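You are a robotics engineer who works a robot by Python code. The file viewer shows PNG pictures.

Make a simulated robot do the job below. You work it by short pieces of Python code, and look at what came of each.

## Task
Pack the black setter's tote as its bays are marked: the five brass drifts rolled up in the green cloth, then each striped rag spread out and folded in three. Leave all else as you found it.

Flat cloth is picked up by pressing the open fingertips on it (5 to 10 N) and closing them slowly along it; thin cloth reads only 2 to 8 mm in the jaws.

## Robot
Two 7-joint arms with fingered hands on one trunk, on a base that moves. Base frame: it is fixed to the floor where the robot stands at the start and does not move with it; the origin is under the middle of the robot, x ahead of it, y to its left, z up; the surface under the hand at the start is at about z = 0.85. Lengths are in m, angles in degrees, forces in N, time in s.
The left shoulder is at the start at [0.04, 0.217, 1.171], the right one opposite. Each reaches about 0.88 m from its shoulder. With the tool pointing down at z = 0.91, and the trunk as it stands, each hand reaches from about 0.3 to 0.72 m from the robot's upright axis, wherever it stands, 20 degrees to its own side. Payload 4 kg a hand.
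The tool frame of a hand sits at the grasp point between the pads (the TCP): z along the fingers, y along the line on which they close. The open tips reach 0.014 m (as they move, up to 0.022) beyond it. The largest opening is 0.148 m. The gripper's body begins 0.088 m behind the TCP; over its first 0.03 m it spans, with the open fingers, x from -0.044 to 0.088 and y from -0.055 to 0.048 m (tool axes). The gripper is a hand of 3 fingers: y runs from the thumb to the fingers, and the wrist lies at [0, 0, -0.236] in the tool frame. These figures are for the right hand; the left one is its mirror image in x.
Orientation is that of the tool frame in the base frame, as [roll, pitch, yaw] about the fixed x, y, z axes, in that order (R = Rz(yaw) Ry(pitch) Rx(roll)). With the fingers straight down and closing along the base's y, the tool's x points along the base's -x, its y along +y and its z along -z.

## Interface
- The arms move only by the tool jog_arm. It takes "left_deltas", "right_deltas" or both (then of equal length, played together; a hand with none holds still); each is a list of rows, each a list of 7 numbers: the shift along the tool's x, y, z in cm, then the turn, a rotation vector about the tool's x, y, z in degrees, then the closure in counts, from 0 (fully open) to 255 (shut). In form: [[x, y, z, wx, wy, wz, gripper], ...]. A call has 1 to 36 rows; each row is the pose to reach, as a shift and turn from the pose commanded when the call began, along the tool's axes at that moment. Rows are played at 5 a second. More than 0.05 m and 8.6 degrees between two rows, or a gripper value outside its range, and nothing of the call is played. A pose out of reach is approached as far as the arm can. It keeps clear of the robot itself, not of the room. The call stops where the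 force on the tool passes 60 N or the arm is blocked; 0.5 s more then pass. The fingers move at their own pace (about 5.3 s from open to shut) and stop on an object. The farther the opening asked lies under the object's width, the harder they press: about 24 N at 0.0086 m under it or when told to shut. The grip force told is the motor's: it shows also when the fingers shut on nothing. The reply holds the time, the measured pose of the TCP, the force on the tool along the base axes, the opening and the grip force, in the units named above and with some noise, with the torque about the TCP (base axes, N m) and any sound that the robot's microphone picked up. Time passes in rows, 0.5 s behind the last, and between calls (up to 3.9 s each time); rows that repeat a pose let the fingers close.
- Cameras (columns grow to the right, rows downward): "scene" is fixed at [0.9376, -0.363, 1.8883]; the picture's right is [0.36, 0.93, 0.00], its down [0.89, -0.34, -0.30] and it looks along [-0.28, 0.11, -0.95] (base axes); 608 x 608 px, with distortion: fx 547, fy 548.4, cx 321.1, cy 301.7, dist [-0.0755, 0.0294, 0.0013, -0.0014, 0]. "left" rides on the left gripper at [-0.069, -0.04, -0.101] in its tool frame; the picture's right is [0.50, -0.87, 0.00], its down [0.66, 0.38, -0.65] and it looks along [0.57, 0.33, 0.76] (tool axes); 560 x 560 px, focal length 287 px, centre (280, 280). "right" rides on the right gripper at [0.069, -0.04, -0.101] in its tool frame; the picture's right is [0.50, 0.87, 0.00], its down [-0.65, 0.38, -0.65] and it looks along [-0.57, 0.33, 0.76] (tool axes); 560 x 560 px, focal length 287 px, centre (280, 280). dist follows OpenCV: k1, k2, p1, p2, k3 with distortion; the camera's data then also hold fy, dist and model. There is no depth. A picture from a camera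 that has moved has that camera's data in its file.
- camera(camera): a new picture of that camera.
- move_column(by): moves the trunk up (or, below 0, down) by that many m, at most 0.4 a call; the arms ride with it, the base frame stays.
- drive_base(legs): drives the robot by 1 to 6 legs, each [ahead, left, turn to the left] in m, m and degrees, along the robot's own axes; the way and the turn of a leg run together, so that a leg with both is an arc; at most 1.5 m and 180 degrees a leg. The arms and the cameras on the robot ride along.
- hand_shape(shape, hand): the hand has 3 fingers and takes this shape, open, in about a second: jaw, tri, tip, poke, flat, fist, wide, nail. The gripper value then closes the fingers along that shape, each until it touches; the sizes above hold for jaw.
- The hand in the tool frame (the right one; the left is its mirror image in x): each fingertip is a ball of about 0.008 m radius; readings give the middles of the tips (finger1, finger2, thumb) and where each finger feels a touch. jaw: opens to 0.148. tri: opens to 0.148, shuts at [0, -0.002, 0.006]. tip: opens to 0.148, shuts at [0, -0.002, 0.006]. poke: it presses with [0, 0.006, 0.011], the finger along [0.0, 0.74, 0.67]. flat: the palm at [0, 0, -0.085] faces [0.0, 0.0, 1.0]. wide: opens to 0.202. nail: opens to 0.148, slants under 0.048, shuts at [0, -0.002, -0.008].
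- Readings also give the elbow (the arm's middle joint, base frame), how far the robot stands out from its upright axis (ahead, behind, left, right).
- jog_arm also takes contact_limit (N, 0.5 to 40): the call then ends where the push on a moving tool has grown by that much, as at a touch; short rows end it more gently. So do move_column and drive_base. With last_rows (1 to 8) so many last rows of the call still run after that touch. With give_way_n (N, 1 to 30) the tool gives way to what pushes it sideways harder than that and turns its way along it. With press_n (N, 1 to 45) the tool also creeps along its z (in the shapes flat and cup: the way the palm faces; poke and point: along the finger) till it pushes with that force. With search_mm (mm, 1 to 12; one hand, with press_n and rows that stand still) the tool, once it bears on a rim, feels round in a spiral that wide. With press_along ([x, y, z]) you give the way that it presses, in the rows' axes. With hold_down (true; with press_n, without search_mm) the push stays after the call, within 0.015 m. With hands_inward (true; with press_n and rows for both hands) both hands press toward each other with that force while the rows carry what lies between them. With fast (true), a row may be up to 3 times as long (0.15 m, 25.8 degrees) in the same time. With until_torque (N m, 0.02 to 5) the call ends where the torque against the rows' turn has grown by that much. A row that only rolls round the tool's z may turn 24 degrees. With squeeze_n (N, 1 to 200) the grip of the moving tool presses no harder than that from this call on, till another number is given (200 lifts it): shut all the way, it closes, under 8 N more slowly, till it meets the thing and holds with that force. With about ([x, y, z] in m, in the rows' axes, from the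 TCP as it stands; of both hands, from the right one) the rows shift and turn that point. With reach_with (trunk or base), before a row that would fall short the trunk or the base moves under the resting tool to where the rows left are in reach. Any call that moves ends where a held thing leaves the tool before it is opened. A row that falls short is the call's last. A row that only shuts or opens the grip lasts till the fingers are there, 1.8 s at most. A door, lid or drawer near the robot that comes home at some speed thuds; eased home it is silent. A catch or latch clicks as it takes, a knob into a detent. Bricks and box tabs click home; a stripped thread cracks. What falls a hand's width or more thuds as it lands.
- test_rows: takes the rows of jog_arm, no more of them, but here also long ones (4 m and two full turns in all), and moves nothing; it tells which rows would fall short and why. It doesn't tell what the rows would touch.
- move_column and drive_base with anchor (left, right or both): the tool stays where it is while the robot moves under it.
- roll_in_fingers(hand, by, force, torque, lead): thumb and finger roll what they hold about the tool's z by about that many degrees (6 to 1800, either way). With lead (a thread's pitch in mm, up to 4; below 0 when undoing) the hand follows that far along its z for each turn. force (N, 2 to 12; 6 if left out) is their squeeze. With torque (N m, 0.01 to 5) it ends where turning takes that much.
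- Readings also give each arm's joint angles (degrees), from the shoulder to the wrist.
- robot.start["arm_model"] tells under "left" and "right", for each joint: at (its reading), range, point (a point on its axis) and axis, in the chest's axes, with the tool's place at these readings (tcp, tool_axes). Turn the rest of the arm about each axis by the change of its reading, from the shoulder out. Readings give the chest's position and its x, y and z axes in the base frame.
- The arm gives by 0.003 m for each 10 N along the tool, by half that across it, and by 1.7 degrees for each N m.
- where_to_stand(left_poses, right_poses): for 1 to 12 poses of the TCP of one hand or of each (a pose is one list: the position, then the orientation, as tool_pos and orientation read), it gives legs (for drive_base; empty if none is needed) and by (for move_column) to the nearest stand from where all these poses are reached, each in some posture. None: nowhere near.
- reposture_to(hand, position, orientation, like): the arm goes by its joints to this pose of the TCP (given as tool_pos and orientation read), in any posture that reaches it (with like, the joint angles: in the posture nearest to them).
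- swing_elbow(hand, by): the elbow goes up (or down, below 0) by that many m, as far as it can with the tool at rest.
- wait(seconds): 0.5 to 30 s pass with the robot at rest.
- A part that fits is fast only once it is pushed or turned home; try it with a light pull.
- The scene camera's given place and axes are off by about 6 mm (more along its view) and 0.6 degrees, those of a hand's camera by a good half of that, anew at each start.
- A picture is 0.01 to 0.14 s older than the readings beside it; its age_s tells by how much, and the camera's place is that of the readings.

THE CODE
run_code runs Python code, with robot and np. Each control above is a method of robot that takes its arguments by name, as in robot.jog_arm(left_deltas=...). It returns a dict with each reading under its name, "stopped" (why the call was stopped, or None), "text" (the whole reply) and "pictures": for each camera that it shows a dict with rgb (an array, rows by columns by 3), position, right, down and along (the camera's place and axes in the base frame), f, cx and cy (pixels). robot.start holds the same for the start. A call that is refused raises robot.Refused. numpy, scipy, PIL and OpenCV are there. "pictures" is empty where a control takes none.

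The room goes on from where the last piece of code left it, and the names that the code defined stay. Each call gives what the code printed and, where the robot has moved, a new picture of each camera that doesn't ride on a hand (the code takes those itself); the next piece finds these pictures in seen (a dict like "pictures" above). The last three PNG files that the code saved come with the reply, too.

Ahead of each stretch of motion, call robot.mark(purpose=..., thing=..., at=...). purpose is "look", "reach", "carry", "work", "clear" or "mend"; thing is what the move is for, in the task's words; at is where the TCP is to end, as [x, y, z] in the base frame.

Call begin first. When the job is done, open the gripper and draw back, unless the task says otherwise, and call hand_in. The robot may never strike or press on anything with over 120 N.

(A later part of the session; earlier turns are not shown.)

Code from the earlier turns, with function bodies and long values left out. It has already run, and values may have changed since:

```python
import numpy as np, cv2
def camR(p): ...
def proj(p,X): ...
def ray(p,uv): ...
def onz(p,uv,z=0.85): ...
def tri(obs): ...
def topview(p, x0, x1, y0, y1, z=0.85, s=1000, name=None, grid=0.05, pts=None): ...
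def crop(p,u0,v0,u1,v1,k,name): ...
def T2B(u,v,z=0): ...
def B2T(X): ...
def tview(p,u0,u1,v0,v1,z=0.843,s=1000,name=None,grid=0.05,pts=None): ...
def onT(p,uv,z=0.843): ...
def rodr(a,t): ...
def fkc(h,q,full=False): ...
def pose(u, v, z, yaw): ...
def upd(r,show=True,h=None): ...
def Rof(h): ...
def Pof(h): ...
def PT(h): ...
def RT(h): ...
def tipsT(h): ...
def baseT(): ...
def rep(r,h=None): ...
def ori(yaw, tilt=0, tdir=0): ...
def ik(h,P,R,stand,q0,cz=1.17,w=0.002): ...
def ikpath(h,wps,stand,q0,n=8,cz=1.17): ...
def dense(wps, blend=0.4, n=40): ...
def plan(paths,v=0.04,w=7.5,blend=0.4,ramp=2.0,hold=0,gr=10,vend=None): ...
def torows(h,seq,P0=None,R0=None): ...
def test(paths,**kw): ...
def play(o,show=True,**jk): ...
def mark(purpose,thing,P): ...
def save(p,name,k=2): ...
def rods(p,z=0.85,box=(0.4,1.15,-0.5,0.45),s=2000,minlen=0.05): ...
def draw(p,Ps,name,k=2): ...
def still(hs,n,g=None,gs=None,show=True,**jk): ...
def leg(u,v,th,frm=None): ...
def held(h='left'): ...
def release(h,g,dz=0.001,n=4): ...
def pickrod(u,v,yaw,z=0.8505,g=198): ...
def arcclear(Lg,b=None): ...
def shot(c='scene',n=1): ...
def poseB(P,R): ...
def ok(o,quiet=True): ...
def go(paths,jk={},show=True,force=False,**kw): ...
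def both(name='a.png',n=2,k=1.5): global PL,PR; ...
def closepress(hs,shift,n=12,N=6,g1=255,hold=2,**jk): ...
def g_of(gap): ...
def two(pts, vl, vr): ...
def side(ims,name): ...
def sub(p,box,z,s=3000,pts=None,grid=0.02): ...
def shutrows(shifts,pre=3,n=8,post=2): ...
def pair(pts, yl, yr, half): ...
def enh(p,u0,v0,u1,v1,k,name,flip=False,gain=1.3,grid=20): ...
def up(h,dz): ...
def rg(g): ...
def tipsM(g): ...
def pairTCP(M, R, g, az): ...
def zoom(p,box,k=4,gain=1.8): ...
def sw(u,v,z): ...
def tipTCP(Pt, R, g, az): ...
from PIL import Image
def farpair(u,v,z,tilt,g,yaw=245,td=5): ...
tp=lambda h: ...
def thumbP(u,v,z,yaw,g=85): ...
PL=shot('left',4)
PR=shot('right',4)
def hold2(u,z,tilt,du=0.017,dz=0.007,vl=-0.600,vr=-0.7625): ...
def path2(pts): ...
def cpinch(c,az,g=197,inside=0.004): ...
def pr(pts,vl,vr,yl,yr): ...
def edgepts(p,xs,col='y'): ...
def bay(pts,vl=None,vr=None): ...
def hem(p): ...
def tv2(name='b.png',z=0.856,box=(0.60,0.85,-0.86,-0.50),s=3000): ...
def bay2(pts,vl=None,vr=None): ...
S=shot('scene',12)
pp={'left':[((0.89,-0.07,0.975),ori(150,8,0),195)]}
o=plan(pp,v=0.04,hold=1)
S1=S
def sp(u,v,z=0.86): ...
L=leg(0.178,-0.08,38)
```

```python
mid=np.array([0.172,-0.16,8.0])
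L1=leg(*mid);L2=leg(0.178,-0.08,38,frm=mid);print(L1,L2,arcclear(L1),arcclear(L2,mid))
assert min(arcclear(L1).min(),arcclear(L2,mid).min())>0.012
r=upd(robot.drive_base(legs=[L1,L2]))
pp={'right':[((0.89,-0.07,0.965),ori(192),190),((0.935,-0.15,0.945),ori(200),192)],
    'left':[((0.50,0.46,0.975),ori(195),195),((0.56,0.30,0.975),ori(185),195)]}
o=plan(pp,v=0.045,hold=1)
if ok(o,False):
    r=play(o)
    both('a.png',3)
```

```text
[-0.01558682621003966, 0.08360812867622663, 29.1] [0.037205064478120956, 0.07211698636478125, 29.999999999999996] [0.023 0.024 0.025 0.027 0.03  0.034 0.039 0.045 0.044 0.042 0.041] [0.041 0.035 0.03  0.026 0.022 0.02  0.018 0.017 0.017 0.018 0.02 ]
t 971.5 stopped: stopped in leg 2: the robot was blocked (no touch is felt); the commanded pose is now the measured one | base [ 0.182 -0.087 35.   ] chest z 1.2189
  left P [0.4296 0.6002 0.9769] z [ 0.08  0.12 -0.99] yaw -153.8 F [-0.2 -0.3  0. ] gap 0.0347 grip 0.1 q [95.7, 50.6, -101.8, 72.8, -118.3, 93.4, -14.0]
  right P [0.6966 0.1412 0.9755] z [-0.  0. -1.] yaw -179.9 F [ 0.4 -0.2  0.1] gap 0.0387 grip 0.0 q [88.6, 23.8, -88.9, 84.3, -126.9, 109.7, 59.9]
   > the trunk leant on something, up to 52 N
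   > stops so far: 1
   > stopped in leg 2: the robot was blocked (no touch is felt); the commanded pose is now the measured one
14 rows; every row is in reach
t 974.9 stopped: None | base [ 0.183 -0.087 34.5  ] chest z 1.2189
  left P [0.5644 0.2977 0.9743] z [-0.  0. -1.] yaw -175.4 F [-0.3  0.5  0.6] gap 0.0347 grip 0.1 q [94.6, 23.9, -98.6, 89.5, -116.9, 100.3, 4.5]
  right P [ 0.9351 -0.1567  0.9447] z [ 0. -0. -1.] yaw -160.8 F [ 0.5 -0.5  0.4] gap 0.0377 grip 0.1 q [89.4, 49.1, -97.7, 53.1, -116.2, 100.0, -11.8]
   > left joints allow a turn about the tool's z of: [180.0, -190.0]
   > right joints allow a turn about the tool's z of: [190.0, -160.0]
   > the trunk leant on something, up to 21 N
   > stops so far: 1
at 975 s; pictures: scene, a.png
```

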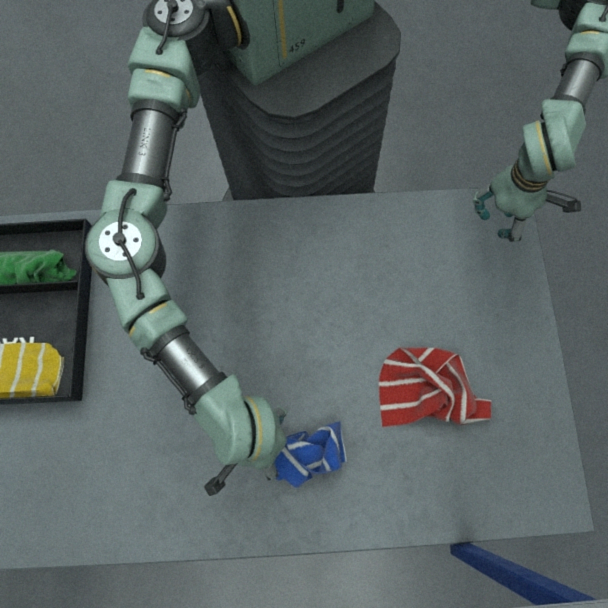

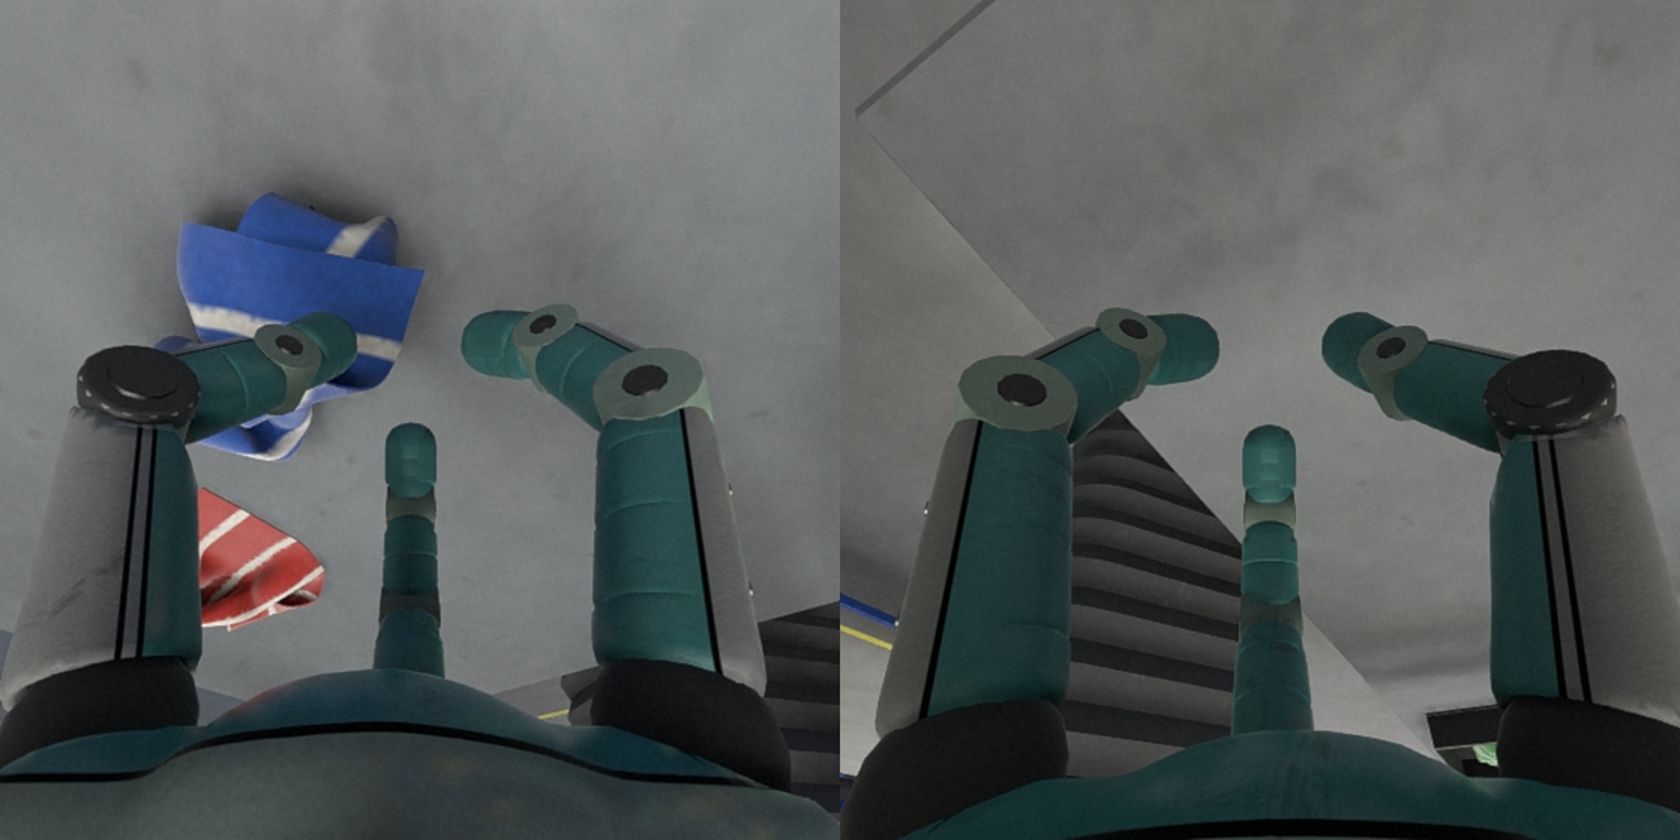

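```python
mark('mend','back the trunk off the table edge',(0.91,-0.157,0.945))
b=baseT();L=leg(b[0]-0.028,b[1],b[2]);print(L)
r=upd(robot.drive_base(legs=[L]))
print(r['text'])
```

```text
[-0.023075533281416438, 0.015859374633895317, 0.0]
t 976.6 stopped: None | base [ 0.155 -0.088 34.4  ] chest z 1.2189
  left P [0.5388 0.2964 0.9735] z [-0.  0. -1.] yaw -175.3 F [-0.5  0.2  0.5] gap 0.0347 grip 0.1 q [94.6, 24.0, -98.6, 89.8, -116.9, 100.2, 4.7]
  right P [ 0.9101 -0.1574  0.9418] z [-0.  0. -1.] yaw -160.7 F [ 0.3 -0.4 -0.1] gap 0.0376 grip 0.1 q [89.4, 49.3, -97.7, 53.5, -116.2, 99.9, -11.6]
   > the trunk leant on something, up to 20 N
   > stops so far: 1
clock: 976.6
left_tool_pos: [0.6032, 0.1196, 0.9735]
left_orientation: [179.8, 0.1, -102.9]
left_wrist_force: [-0.4, 0.3, 0.5]
left_ft_torque: [-0.05, -0.04, -0.01]
left_finger_gap: 0.0347
left_grip_force: 0.1
left_shape: jaw
left_fingertips: [[-0.0221, 0.0128, 0.0061], [0.0216, 0.0134, 0.0064], [-0.0004, -0.0263, 0.0062]]
left_joint angles: [94.6, 24.0, -98.6, 89.8, -116.9, 100.2, 4.7]
left_elbow: [0.391, 0.306, 1.243]
right_tool_pos: [0.8199, -0.4252, 0.9418]
right_orientation: [179.8, 0.1, -88.3]
right_wrist_force: [0.2, -0.5, -0.1]
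right_ft_torque: [0.05, 0.01, 0.0]
right_finger_gap: 0.0376
right_grip_force: 0.1
right_shape: jaw
right_fingertips: [[0.0233, 0.0125, 0.0066], [-0.023, 0.0126, 0.0069], [0.0, -0.0261, 0.0051]]
right_joint angles: [89.4, 49.3, -97.7, 53.5, -116.2, 99.9, -11.6]
right_elbow: [0.545, -0.496, 1.213]
the trunk leant on something, up to 20 N
trunk travel left (down, up): [-0.39, 0.115]
robot x, y, heading: [0.1207, -0.1309, 16.8]
stands out: [0.65, 0.28, 0.4, 0.59]
chest position: [0.1272, -0.1288, 1.2189]
chest axes: [[0.9574, 0.2887, -0.006], [-0.2887, 0.9574, 0.0017], [0.0063, 0.0001, 1.0]]
stops so far: 1
at 977 s; pictures: scene
```

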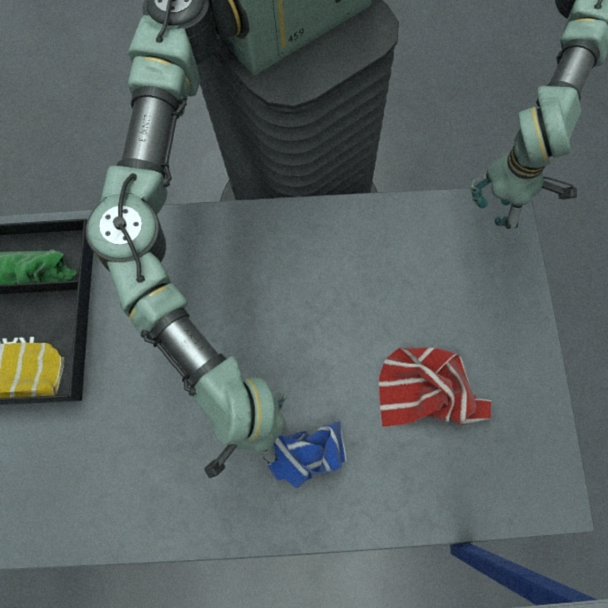

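```python
def arcclear(Lg,b=None):
    b=baseT() if b is None else b;out=[]
    for f in np.linspace(0,1,11):
        t=np.radians(Lg[2])*f;T=np.radians(Lg[2])
        M=np.eye(2)*f if abs(T)<1e-4 else np.array([[np.sin(t),-(1-np.cos(t))],[1-np.cos(t),np.sin(t)]])/T
        d=M@Lg[:2];a=np.radians(b[2]);u=b[0]+np.cos(a)*d[0]-np.sin(a)*d[1];th=a+t
        out.append(0.434-u-(0.21*abs(np.cos(th))+0.16*abs(np.sin(th))))
    return np.round(out,3)
PR0=PR
both('a.png',3)
Image.fromarray(zoom(PR,(30,80,310,330),5,1.4)).save('z.png')
print(arcclear([0,0,0]))
for t in (0,4,6,8):
    print(t,ok(plan({'right':[((0.95,-0.15,0.90),ori(200,t,8),195),((0.95,-0.15,0.867),ori(200,t,8),195)]})))
```

```text
[0.016 0.016 0.016 0.016 0.016 0.016 0.016 0.016 0.016 0.016 0.016]
5 rows; right hand would fall short: row 3, 4, 5 (row 3: the arm is stretched; short by 0.004 m and 0.0 degrees; the last pose is in reach with the trunk moved by -0.05 m; with reach_with the robot looks for a place from which the rows are in reach)
0 False
4 True
6 True
8 True
at 977 s; pictures: scene, a.png, z.png
```

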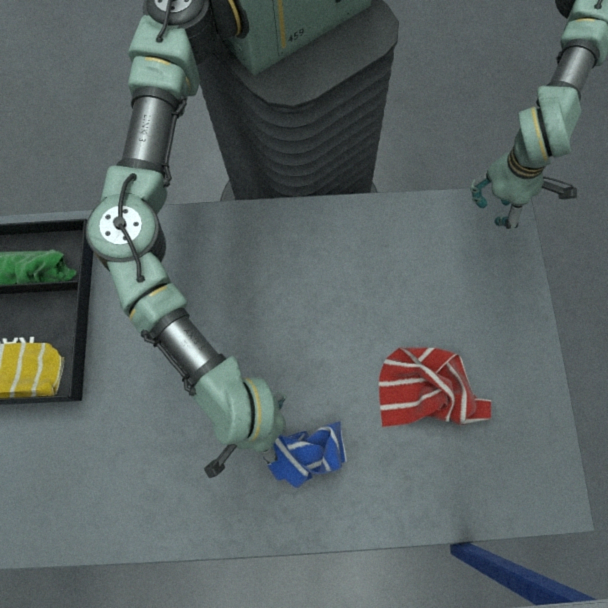

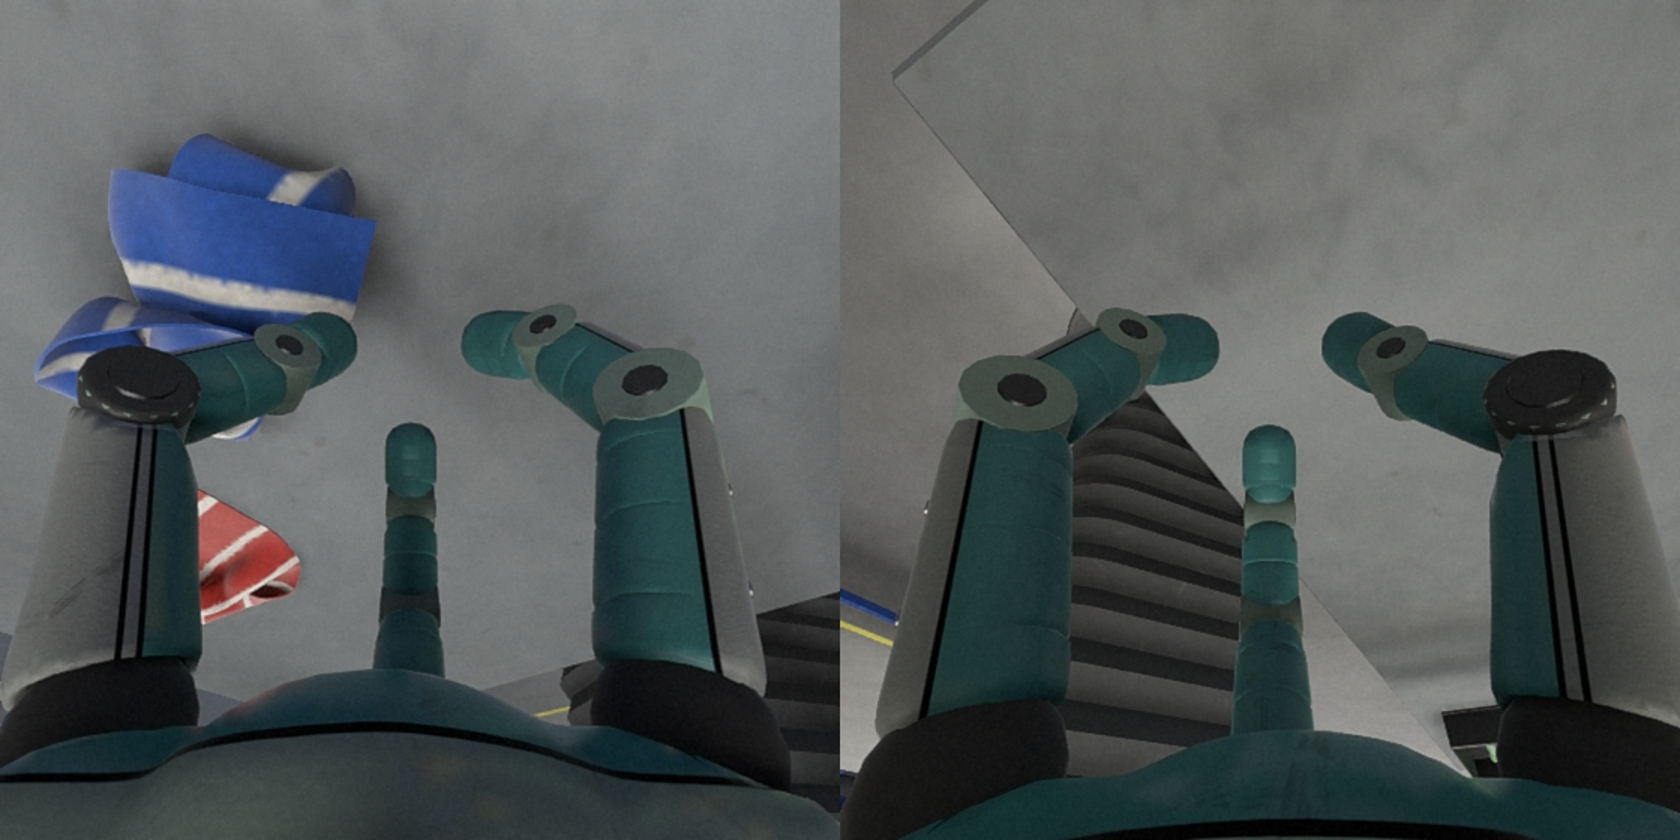

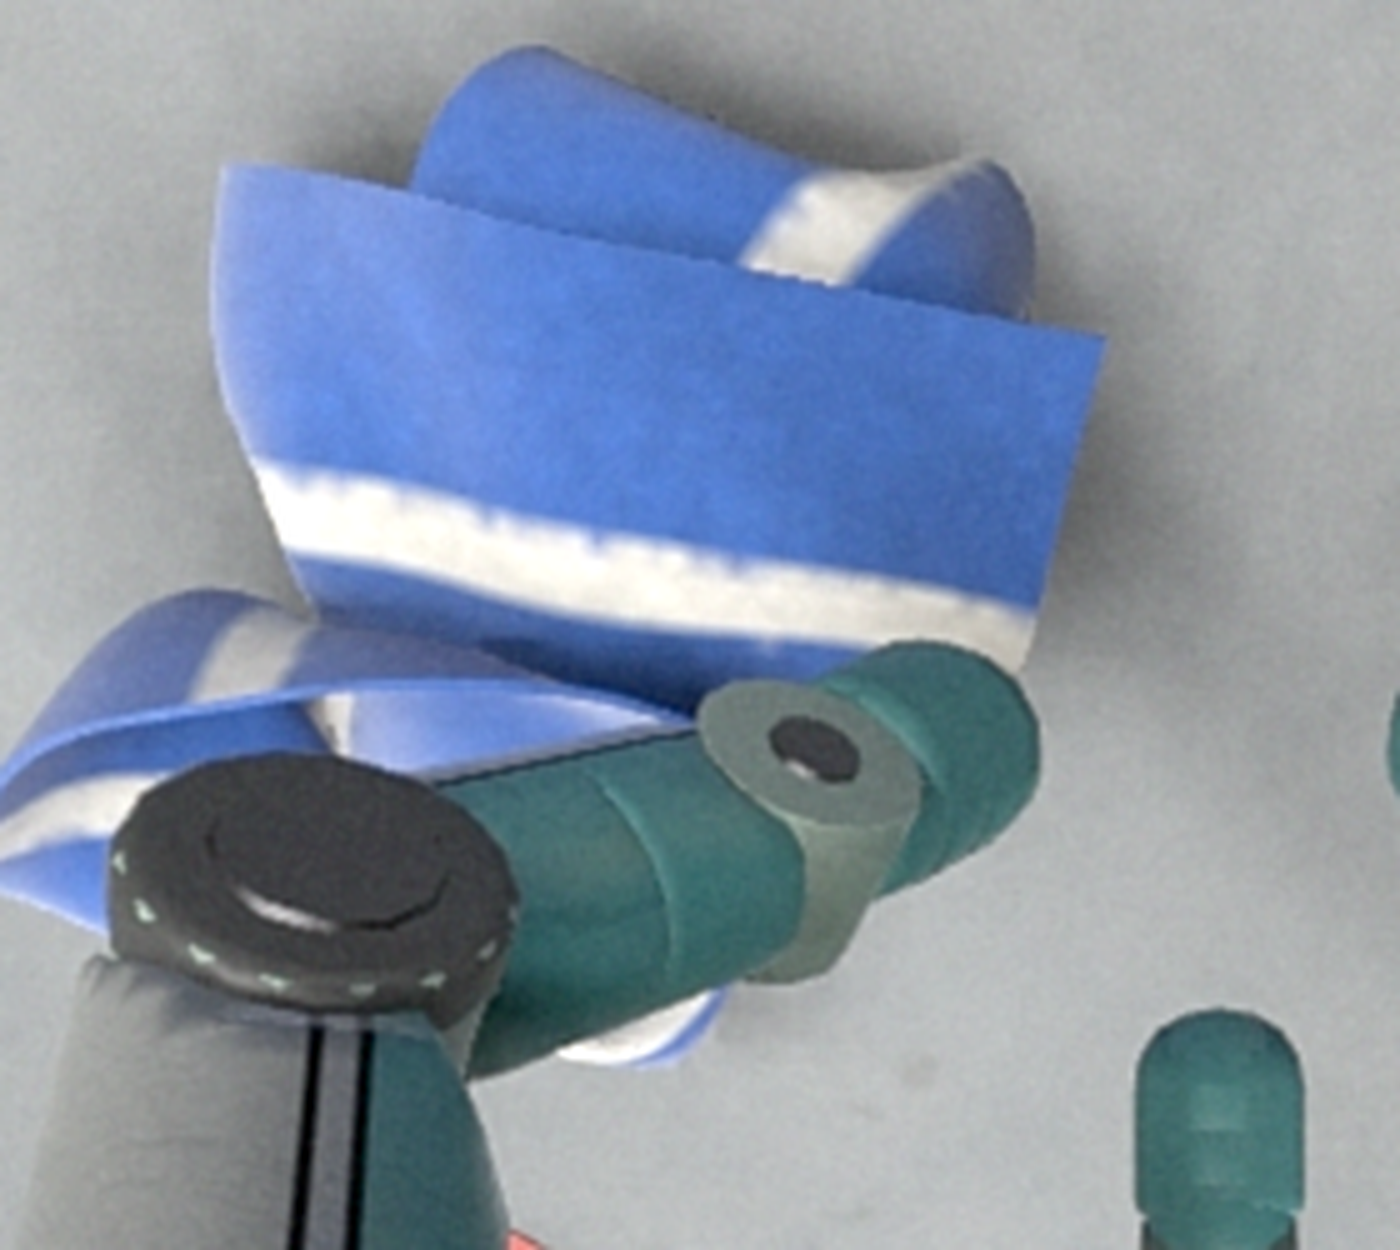

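```python
for nm,a,b,s in [('BB',(425,270),(376,221),sp(0.943,-0.174)),('far',(185,223),(112,169),None),('stripe',(399,350),(355,309),sp(0.926,-0.146))]:
    obs=[(PR0,np.array(a)/1.5),(PR,np.array(b)/1.5)]+([(S1,s)] if s is not None else [])
    X,e=tri(obs);print(nm,B2T(X).round(4),e)
```

```text
BB [ 0.9463 -0.1697  0.8906] [array([1.9, 1.3]), array([ 1.6, -0. ]), array([0.6, 1. ])]
far [ 1.0153 -0.1085  0.8744] [array([-0.2,  0.2]), array([ 0.2, -0.3])]
stripe [ 0.9299 -0.1423  0.8949] [array([ 2.3, -0.2]), array([0.4, 1.3]), array([0.5, 0.9])]
at 977 s; pictures: none, as the robot has not moved
```

```python
mark('reach','the blue striped rag: its top corner',(0.948,-0.15,0.868))
R_=ori(201,3,8)
r=go({'right':[((0.945,-0.151,0.925),R_,195),((0.948,-0.1505,0.875),R_,195)]},v=0.02,show=False);print(r['stopped'])
both('b.png',1)
r=play(shutrows({'right':(0,0,0)},pre=3,n=7),press_n=6)
if not r['stopped']:
    P=PT('right')
    mark('carry','the blue striped rag: draw it open toward me',(0.70,-0.25,0.92))
    r=go({'right':[(P+[-0.008,-0.004,0.04],R_,255),(P+[-0.06,-0.03,0.06],ori(198,3,8),255)]},v=0.02,ramp=1.5)
both('a.png',2)
```

```text
None
t 982.9 stopped: None | base [ 0.155 -0.088 34.4  ] chest z 1.219
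  right P [ 0.9501 -0.1503  0.8693] z [ 0.06  0.01 -1.  ] yaw -159.1 F [ 2.  -1.7  5.9] gap 0.007 grip 23.6 q [79.7, 37.6, -93.9, 27.3, -111.7, 88.9, -23.1]
   > left_mean force: [-0.11, 0.4, 0.35]
   > right_mean force: [0.69, -1.53, 4.06]
   > right joints allow a turn about the tool's z of: [200.0, -150.0]
   > stops so far: 1
t 985.5 stopped: None | base [ 0.155 -0.088 34.4  ] chest z 1.2189
  right P [ 0.8866 -0.1794  0.9281] z [ 0.05  0.   -1.  ] yaw -161.8 F [ 0.5 -0.4  0.2] gap 0.007 grip 23.9 q [87.7, 57.4, -96.6, 68.9, -118.8, 94.8, -0.5]
   > right joints allow a turn about the tool's z of: [180.0, -170.0]
   > stops so far: 1
at 986 s; pictures: scene, b.png, a.png
```

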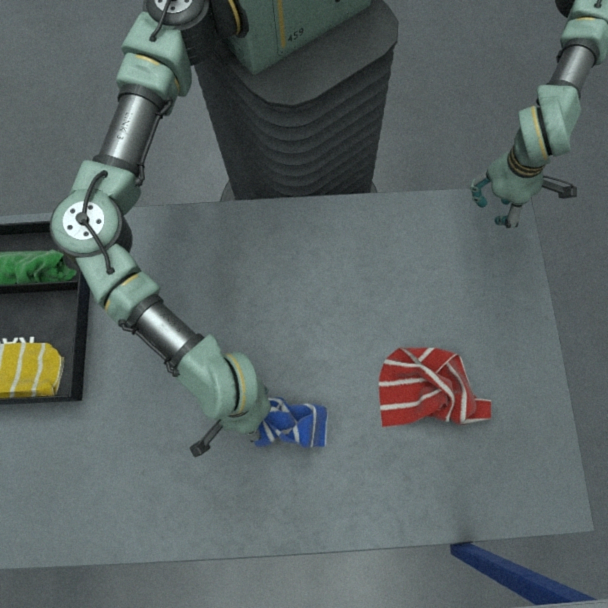

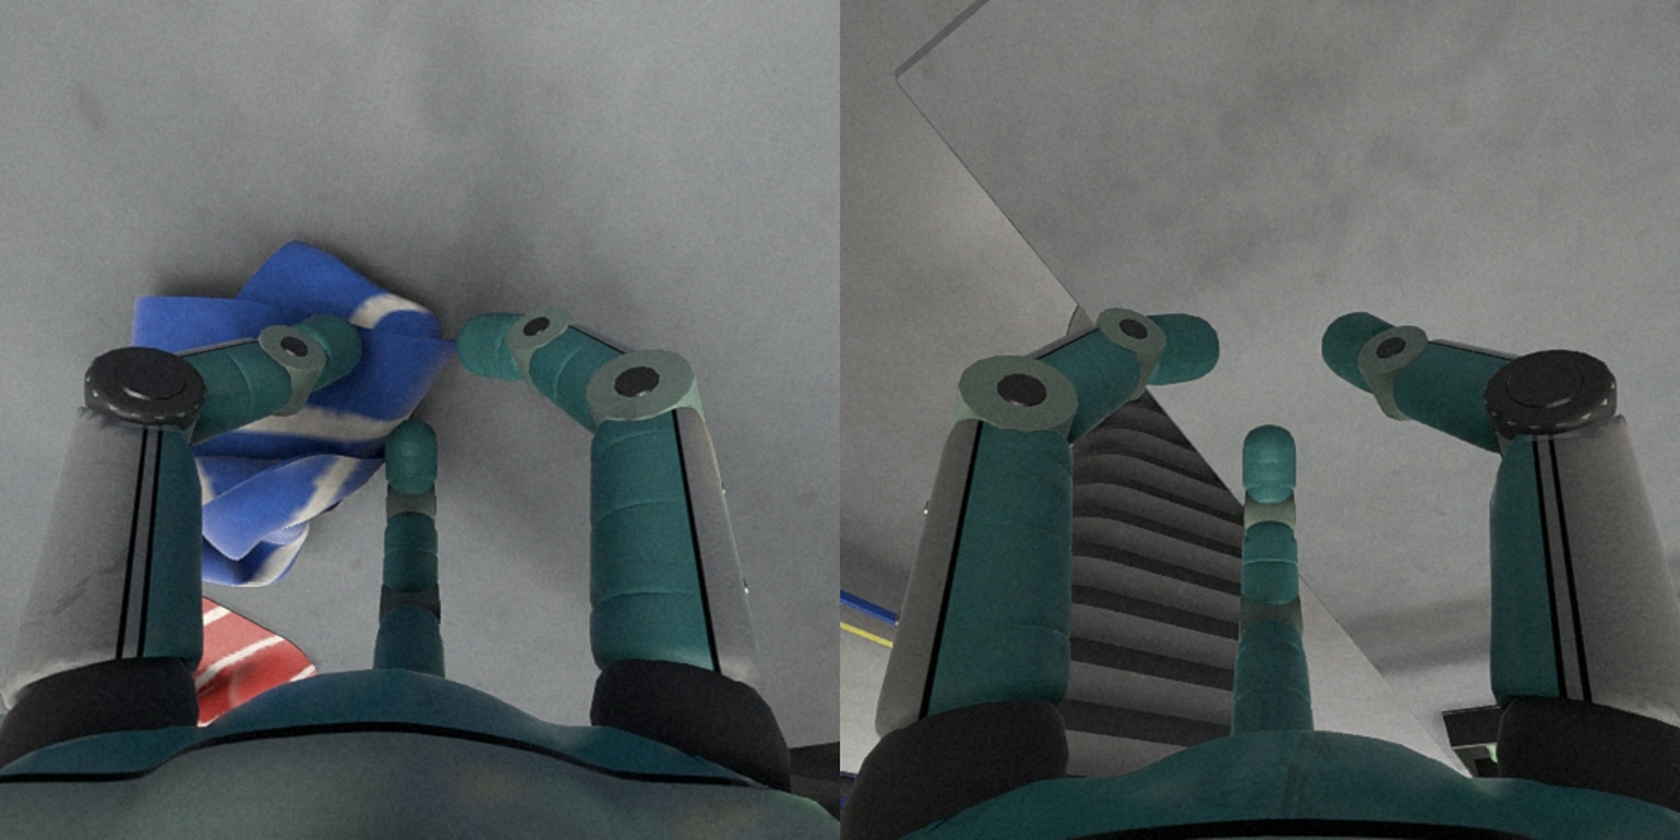

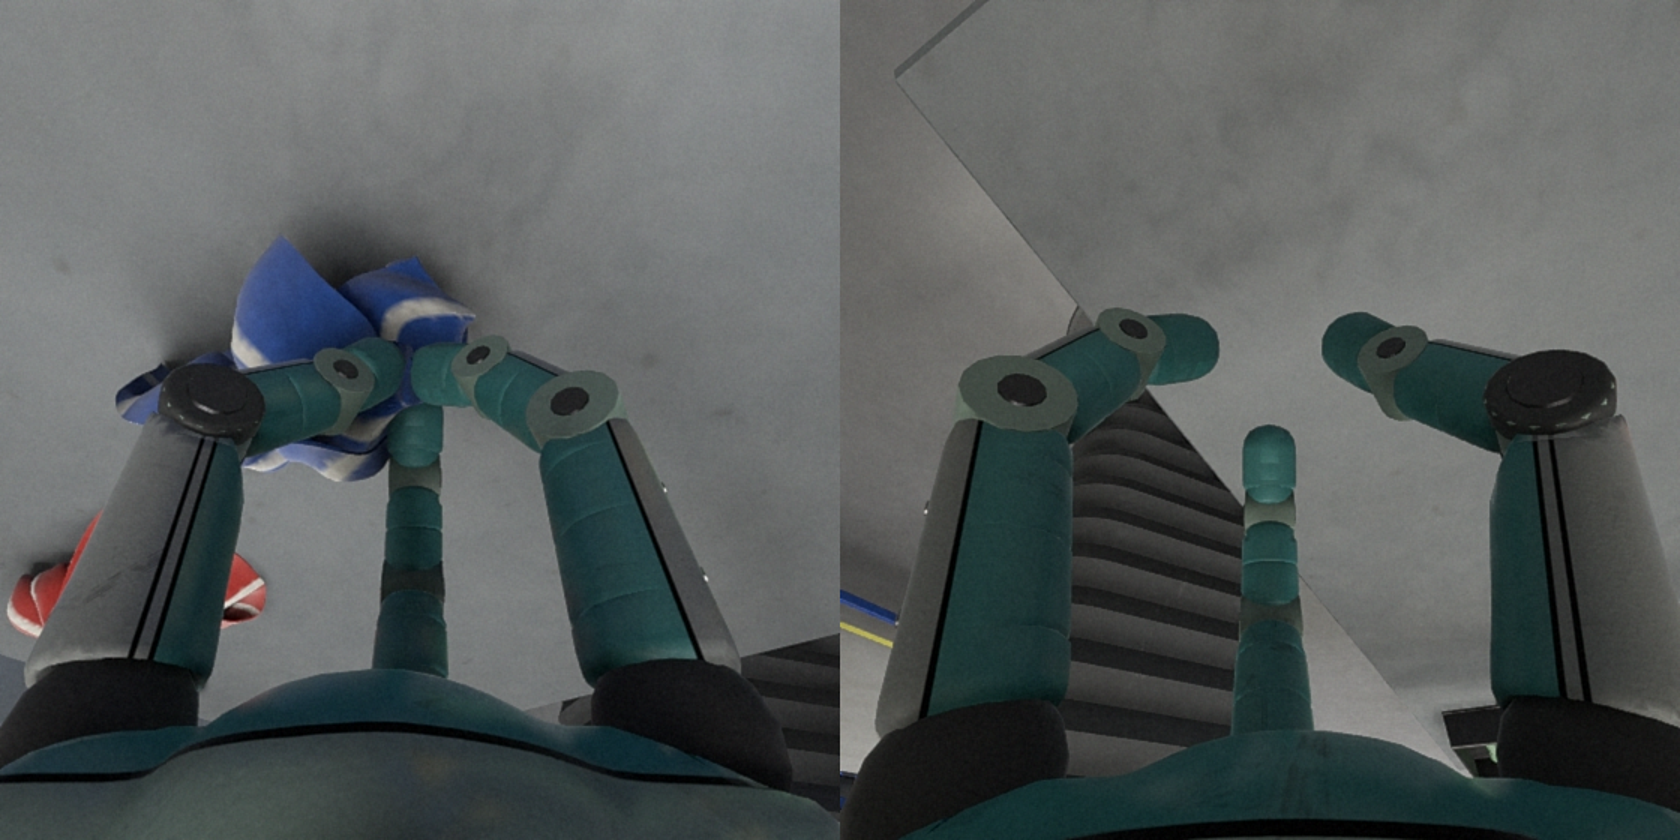

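```python
mark('work','the blue striped rag: lift it to let the folds drop',(0.78,-0.14,1.08))
r=go({'right':[((0.78,-0.14,1.08),ori(185,5,0),255)],'left':[((0.58,0.20,0.98),ori(170),195)]},v=0.03,hold=2)
both('a.png',2);S=shot('scene',3)
Image.fromarray(zoom(S,(200,280,400,480),5,1.5)).save('z.png')
```

```text
t 988.7 stopped: None | base [ 0.155 -0.088 34.4  ] chest z 1.2189
  left P [0.5787 0.2019 0.9792] z [ 0. -0. -1.] yaw 169.9 F [-0.1  0.3  0.7] gap 0.0347 grip 0.0 q [95.2, 11.0, -98.3, 85.6, -115.3, 99.7, -1.2]
  right P [ 0.7807 -0.1401  1.0802] z [ 0.08  0.   -1.  ] yaw -175.1 F [ 0.8 -1.  -0.3] gap 0.007 grip 23.4 q [106.6, 62.4, -94.9, 99.0, -126.0, 119.2, 25.3]
   > left_mean force: [-0.1, 0.42, 0.43]
   > right_mean force: [0.39, -1.16, -0.15]
   > left joints allow a turn about the tool's z of: [170.0, -200.0]
   > right joints allow a turn about the tool's z of: [170.0, -200.0]
   > stops so far: 1
at 990 s; pictures: scene, a.png, z.png
```

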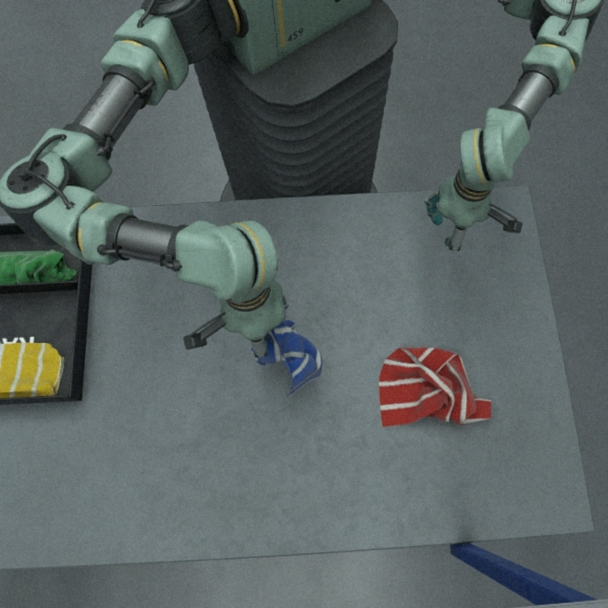

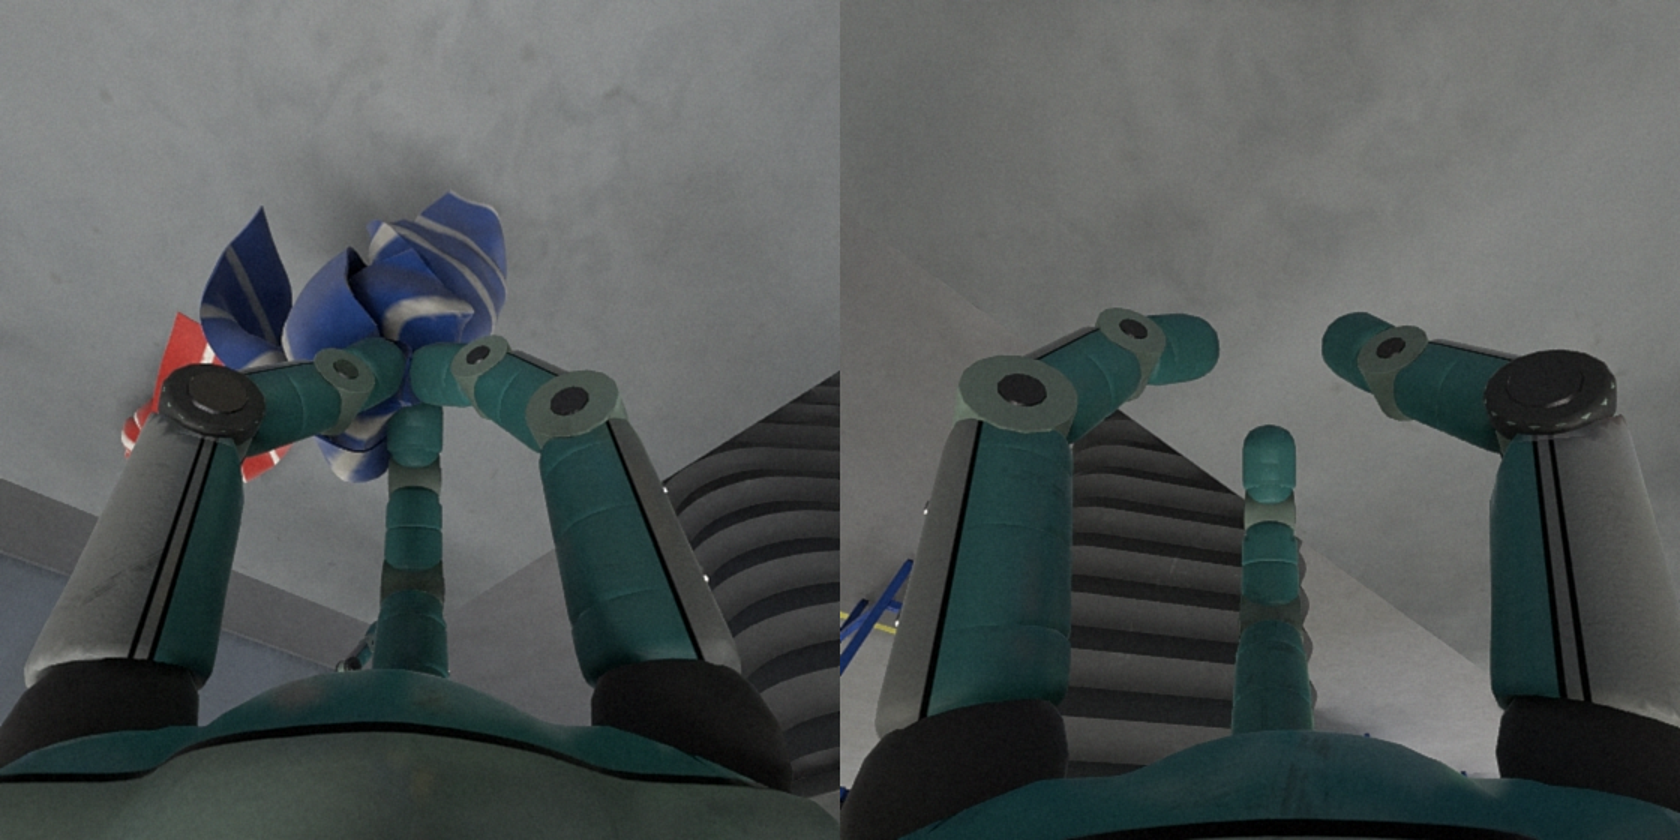

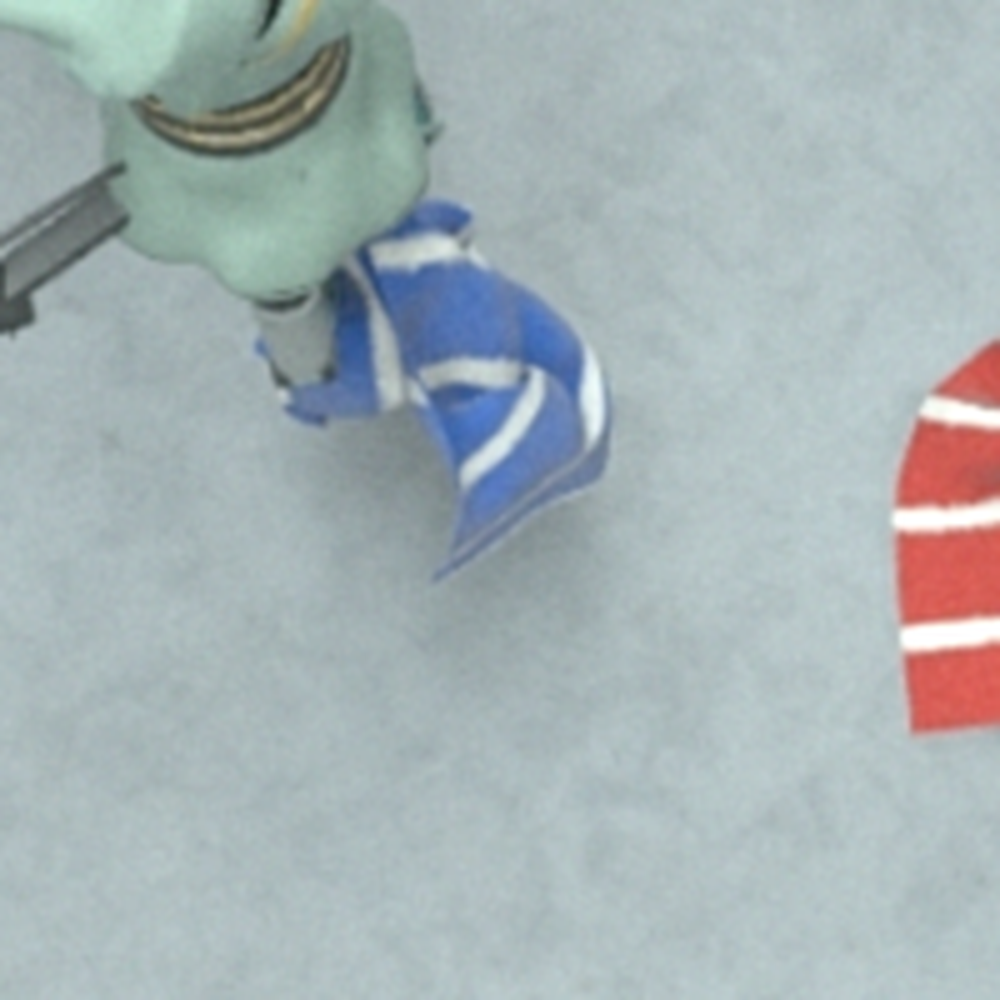

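```python
X,e=tri([(PR,(262/1.5,206/1.5)),(S,(200+436/5,280+580/5))]);print('corner',B2T(X).round(3),e)
L=leg(0.185,-0.15,0);print(L,arcclear(L))
```

```text
corner [ 0.867 -0.112  0.96 ] [array([-0.2, -0.5]), array([ 0.1, -0.1])]
[0.01082118618723956, -0.06897560245087393, -34.4] [0.016 0.012 0.01  0.009 0.01  0.012 0.015 0.019 0.024 0.031 0.039]
at 990 s; pictures: none, as the robot has not moved
```

```python
L=leg(0.172,-0.16,0);print(L,arcclear(L))
assert arcclear(L).min()>0.013
mark('carry','the blue striped rag: lay it on the free table area',(0.57,-0.29,0.89))
r=upd(robot.drive_base(legs=[L],anchor='both'))
if not r['stopped']:
    pp={'right':[((0.74,-0.165,1.02),ori(190,4,0),255),((0.63,-0.245,0.925),ori(205),255),((0.57,-0.29,0.90),ori(210),255)],
        'left':[((0.60,0.15,0.98),ori(165),195),((0.65,0.05,0.97),ori(160),195),((0.68,-0.02,0.96),ori(160),195)]}
    o=plan(pp,v=0.03,hold=1)
    if ok(o,False):
        r=play(o)
both('a.png',2);S=shot('scene',4)
tview(S,0.44,0.95,-0.5,0.1,z=0.858,s=2000,name='t.png')
```

```text
[-0.004787902256943723, -0.07477083249784003, -34.4] [0.016 0.013 0.012 0.013 0.014 0.017 0.022 0.027 0.034 0.043 0.052]
Traceback (most recent call last):
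  File "code253", line 2, in <module>
    assert arcclear(L).min()>0.013
           ^^^^^^^^^^^^^^^^^^^^^^^
AssertionError
at 990 s; pictures: none, as the robot has not moved
```

```python
L=leg(0.160,-0.16,0);print(L,arcclear(L))
assert arcclear(L).min()>0.013
mark('carry','the blue striped rag: lay it on the free table area',(0.57,-0.29,0.89))
r=upd(robot.drive_base(legs=[L],anchor='both'))
if not r['stopped']:
    pp={'right':[((0.74,-0.165,1.02),ori(190,4,0),255),((0.63,-0.245,0.925),ori(205),255),((0.57,-0.29,0.90),ori(210),255)],
        'left':[((0.60,0.15,0.98),ori(165),195),((0.65,0.05,0.97),ori(160),195),((0.68,-0.02,0.96),ori(160),195)]}
    o=plan(pp,v=0.03,hold=1)
    if ok(o,False):
        r=play(o)
both('a.png',2);S=shot('scene',4)
tview(S,0.44,0.95,-0.5,0.1,z=0.858,s=2000,name='t.png')
```

```text
[-0.016425245762254195, -0.07116847292172375, -34.4] [0.016 0.014 0.015 0.016 0.019 0.023 0.029 0.036 0.044 0.053 0.064]
t 995.8 stopped: None | base [ 0.159 -0.16  -0.7  ] chest z 1.2189
  left P [0.5833 0.1968 0.979 ] z [ 0. -0. -1.] yaw 169.0 F [0.3 0.4 0.5] gap 0.0347 grip 0.0 q [99.6, 67.7, -102.6, 115.5, -120.4, 102.4, 5.3]
  right P [ 0.7805 -0.1479  1.0802] z [ 0.09  0.   -1.  ] yaw -176.1 F [-0.1 -0.9  0.2] gap 0.007 grip 24.3 q [101.5, -1.4, -93.6, 49.0, -118.8, 111.1, 9.4]
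   > stops so far: 1
14 rows; every row is in reach
t 1000.1 stopped: None | base [ 0.159 -0.16  -0.7  ] chest z 1.2189
  left P [ 0.6799 -0.0228  0.9598] z [-0.  0. -1.] yaw 160.2 F [-0.1  0.5  0.1] gap 0.0347 grip 0.1 q [92.6, 31.0, -98.0, 95.5, -119.4, 100.3, 14.4]
  right P [ 0.5696 -0.2931  0.8989] z [ 0.  0. -1.] yaw -150.0 F [-0.1 -0.8 -0.2] gap 0.0069 grip 23.7 q [84.7, 34.4, -99.6, 118.6, -129.8, 97.2, 25.0]
   > left joints allow a turn about the tool's z of: [190.0, -180.0]
   > right joints allow a turn about the tool's z of: [170.0, -210.0]
   > stops so far: 1
at 1000 s; pictures: scene, a.png, t.png
```

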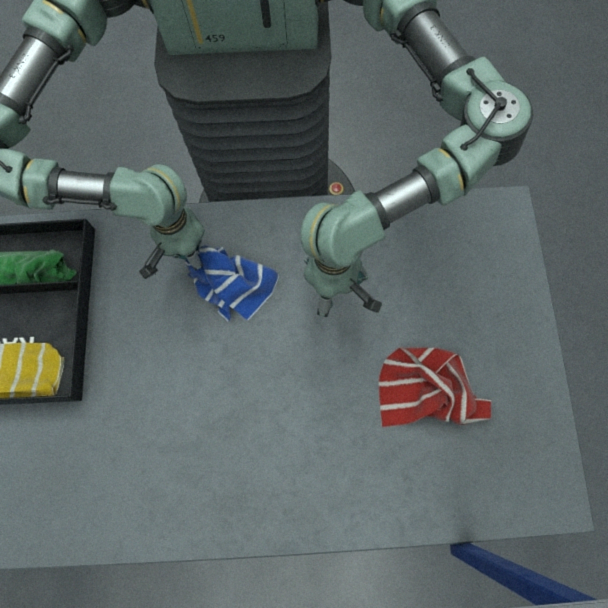

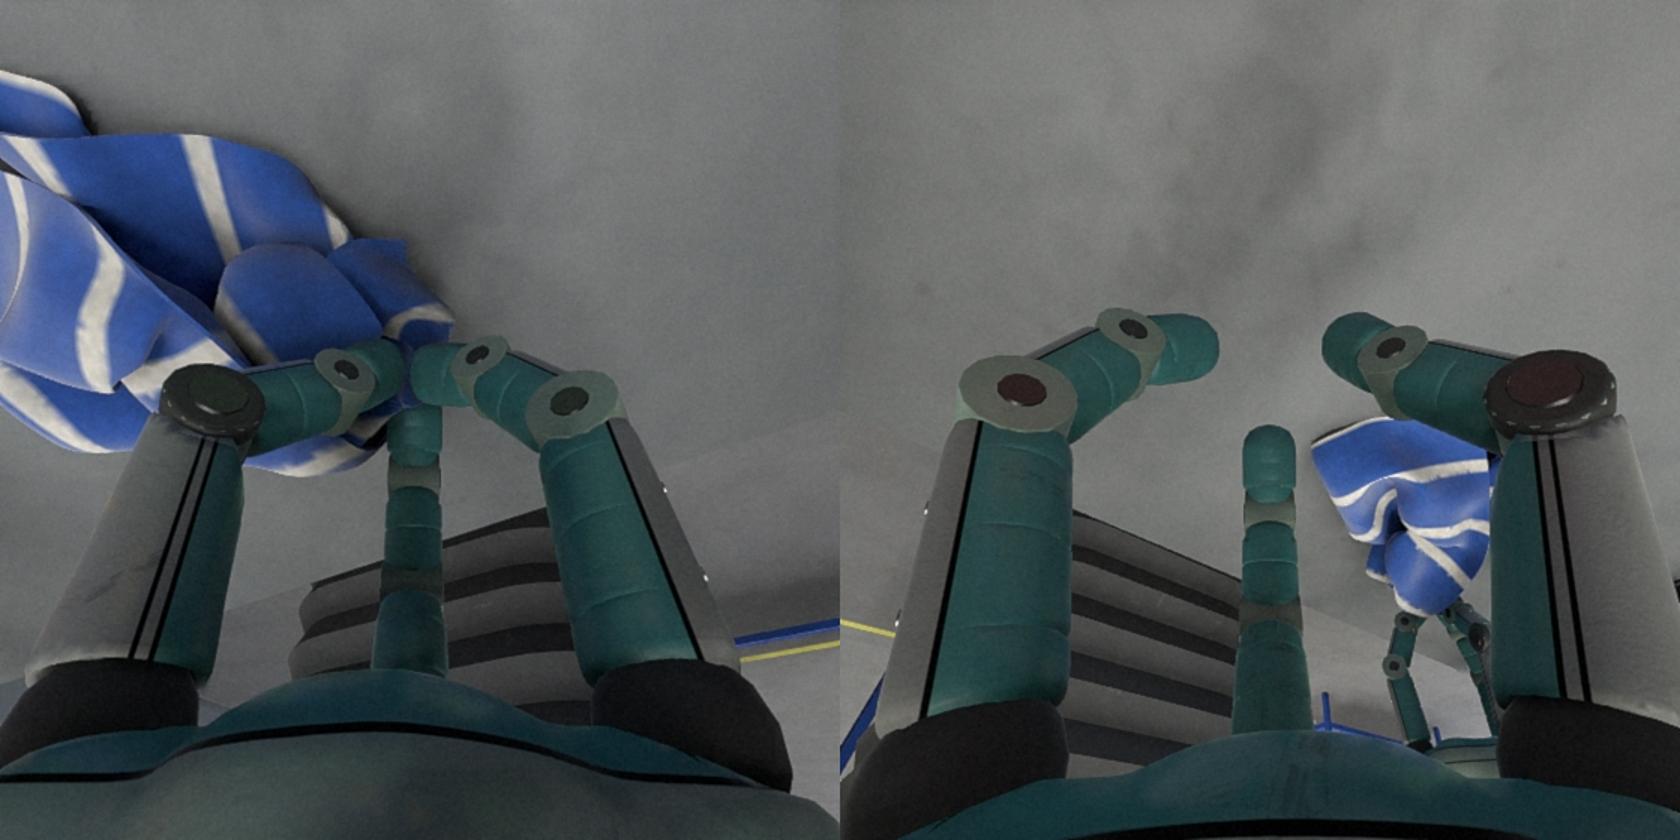

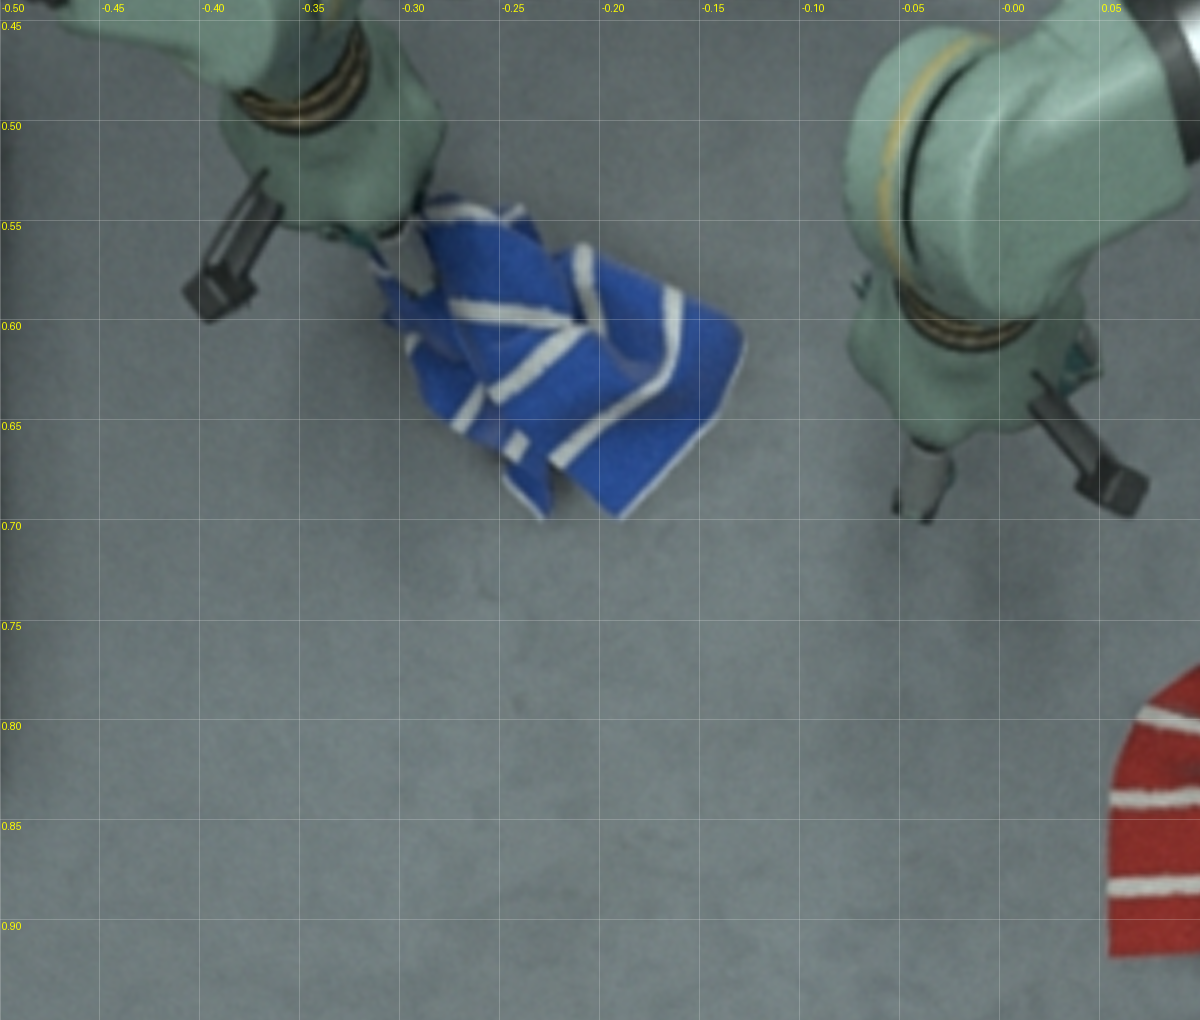

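```python
mark('reach','the blue striped rag: its free corner',(0.68,-0.19,0.868))
Pr=PT('right');Rr=RT('right');Pl=PT('left')
pp={'right':[(Pr+[-0.002,-0.003,-0.006],Rr,205),(Pr+[-0.008,-0.012,0.01],Rr,195),((0.545,-0.345,0.95),ori(190),195)],
    'left':[((0.685,-0.08,0.955),ori(170),195),((0.688,-0.11,0.95),ori(175),195),((0.69,-0.17,0.935),ori(180),195)]}
o=plan(pp,v=0.025,gr=9,hold=1)
if ok(o,False):
    r=play(o)
both('a.png',3);S=shot('scene',4)
tview(S,0.44,0.85,-0.5,0.0,z=0.858,s=2400,name='t.png')
```

```text
13 rows; every row is in reach
t 1003.7 stopped: None | base [ 0.159 -0.16  -0.7  ] chest z 1.2189
  left P [ 0.69   -0.1706  0.9357] z [ 0. -0. -1.] yaw 179.8 F [0.  0.6 0.4] gap 0.0347 grip 0.0 q [87.7, 9.6, -94.9, 79.8, -123.1, 101.4, 39.6]
  right P [ 0.5449 -0.3452  0.9497] z [ 0.  0. -1.] yaw -169.8 F [ 0.1 -0.6 -0.4] gap 0.0339 grip 0.0 q [88.3, 44.4, -94.6, 127.5, -127.5, 104.1, 39.6]
   > left joints allow a turn about the tool's z of: [210.0, -150.0]
   > right joints allow a turn about the tool's z of: [160.0, -220.0]
   > stops so far: 1
at 1004 s; pictures: scene, a.png, t.png
```

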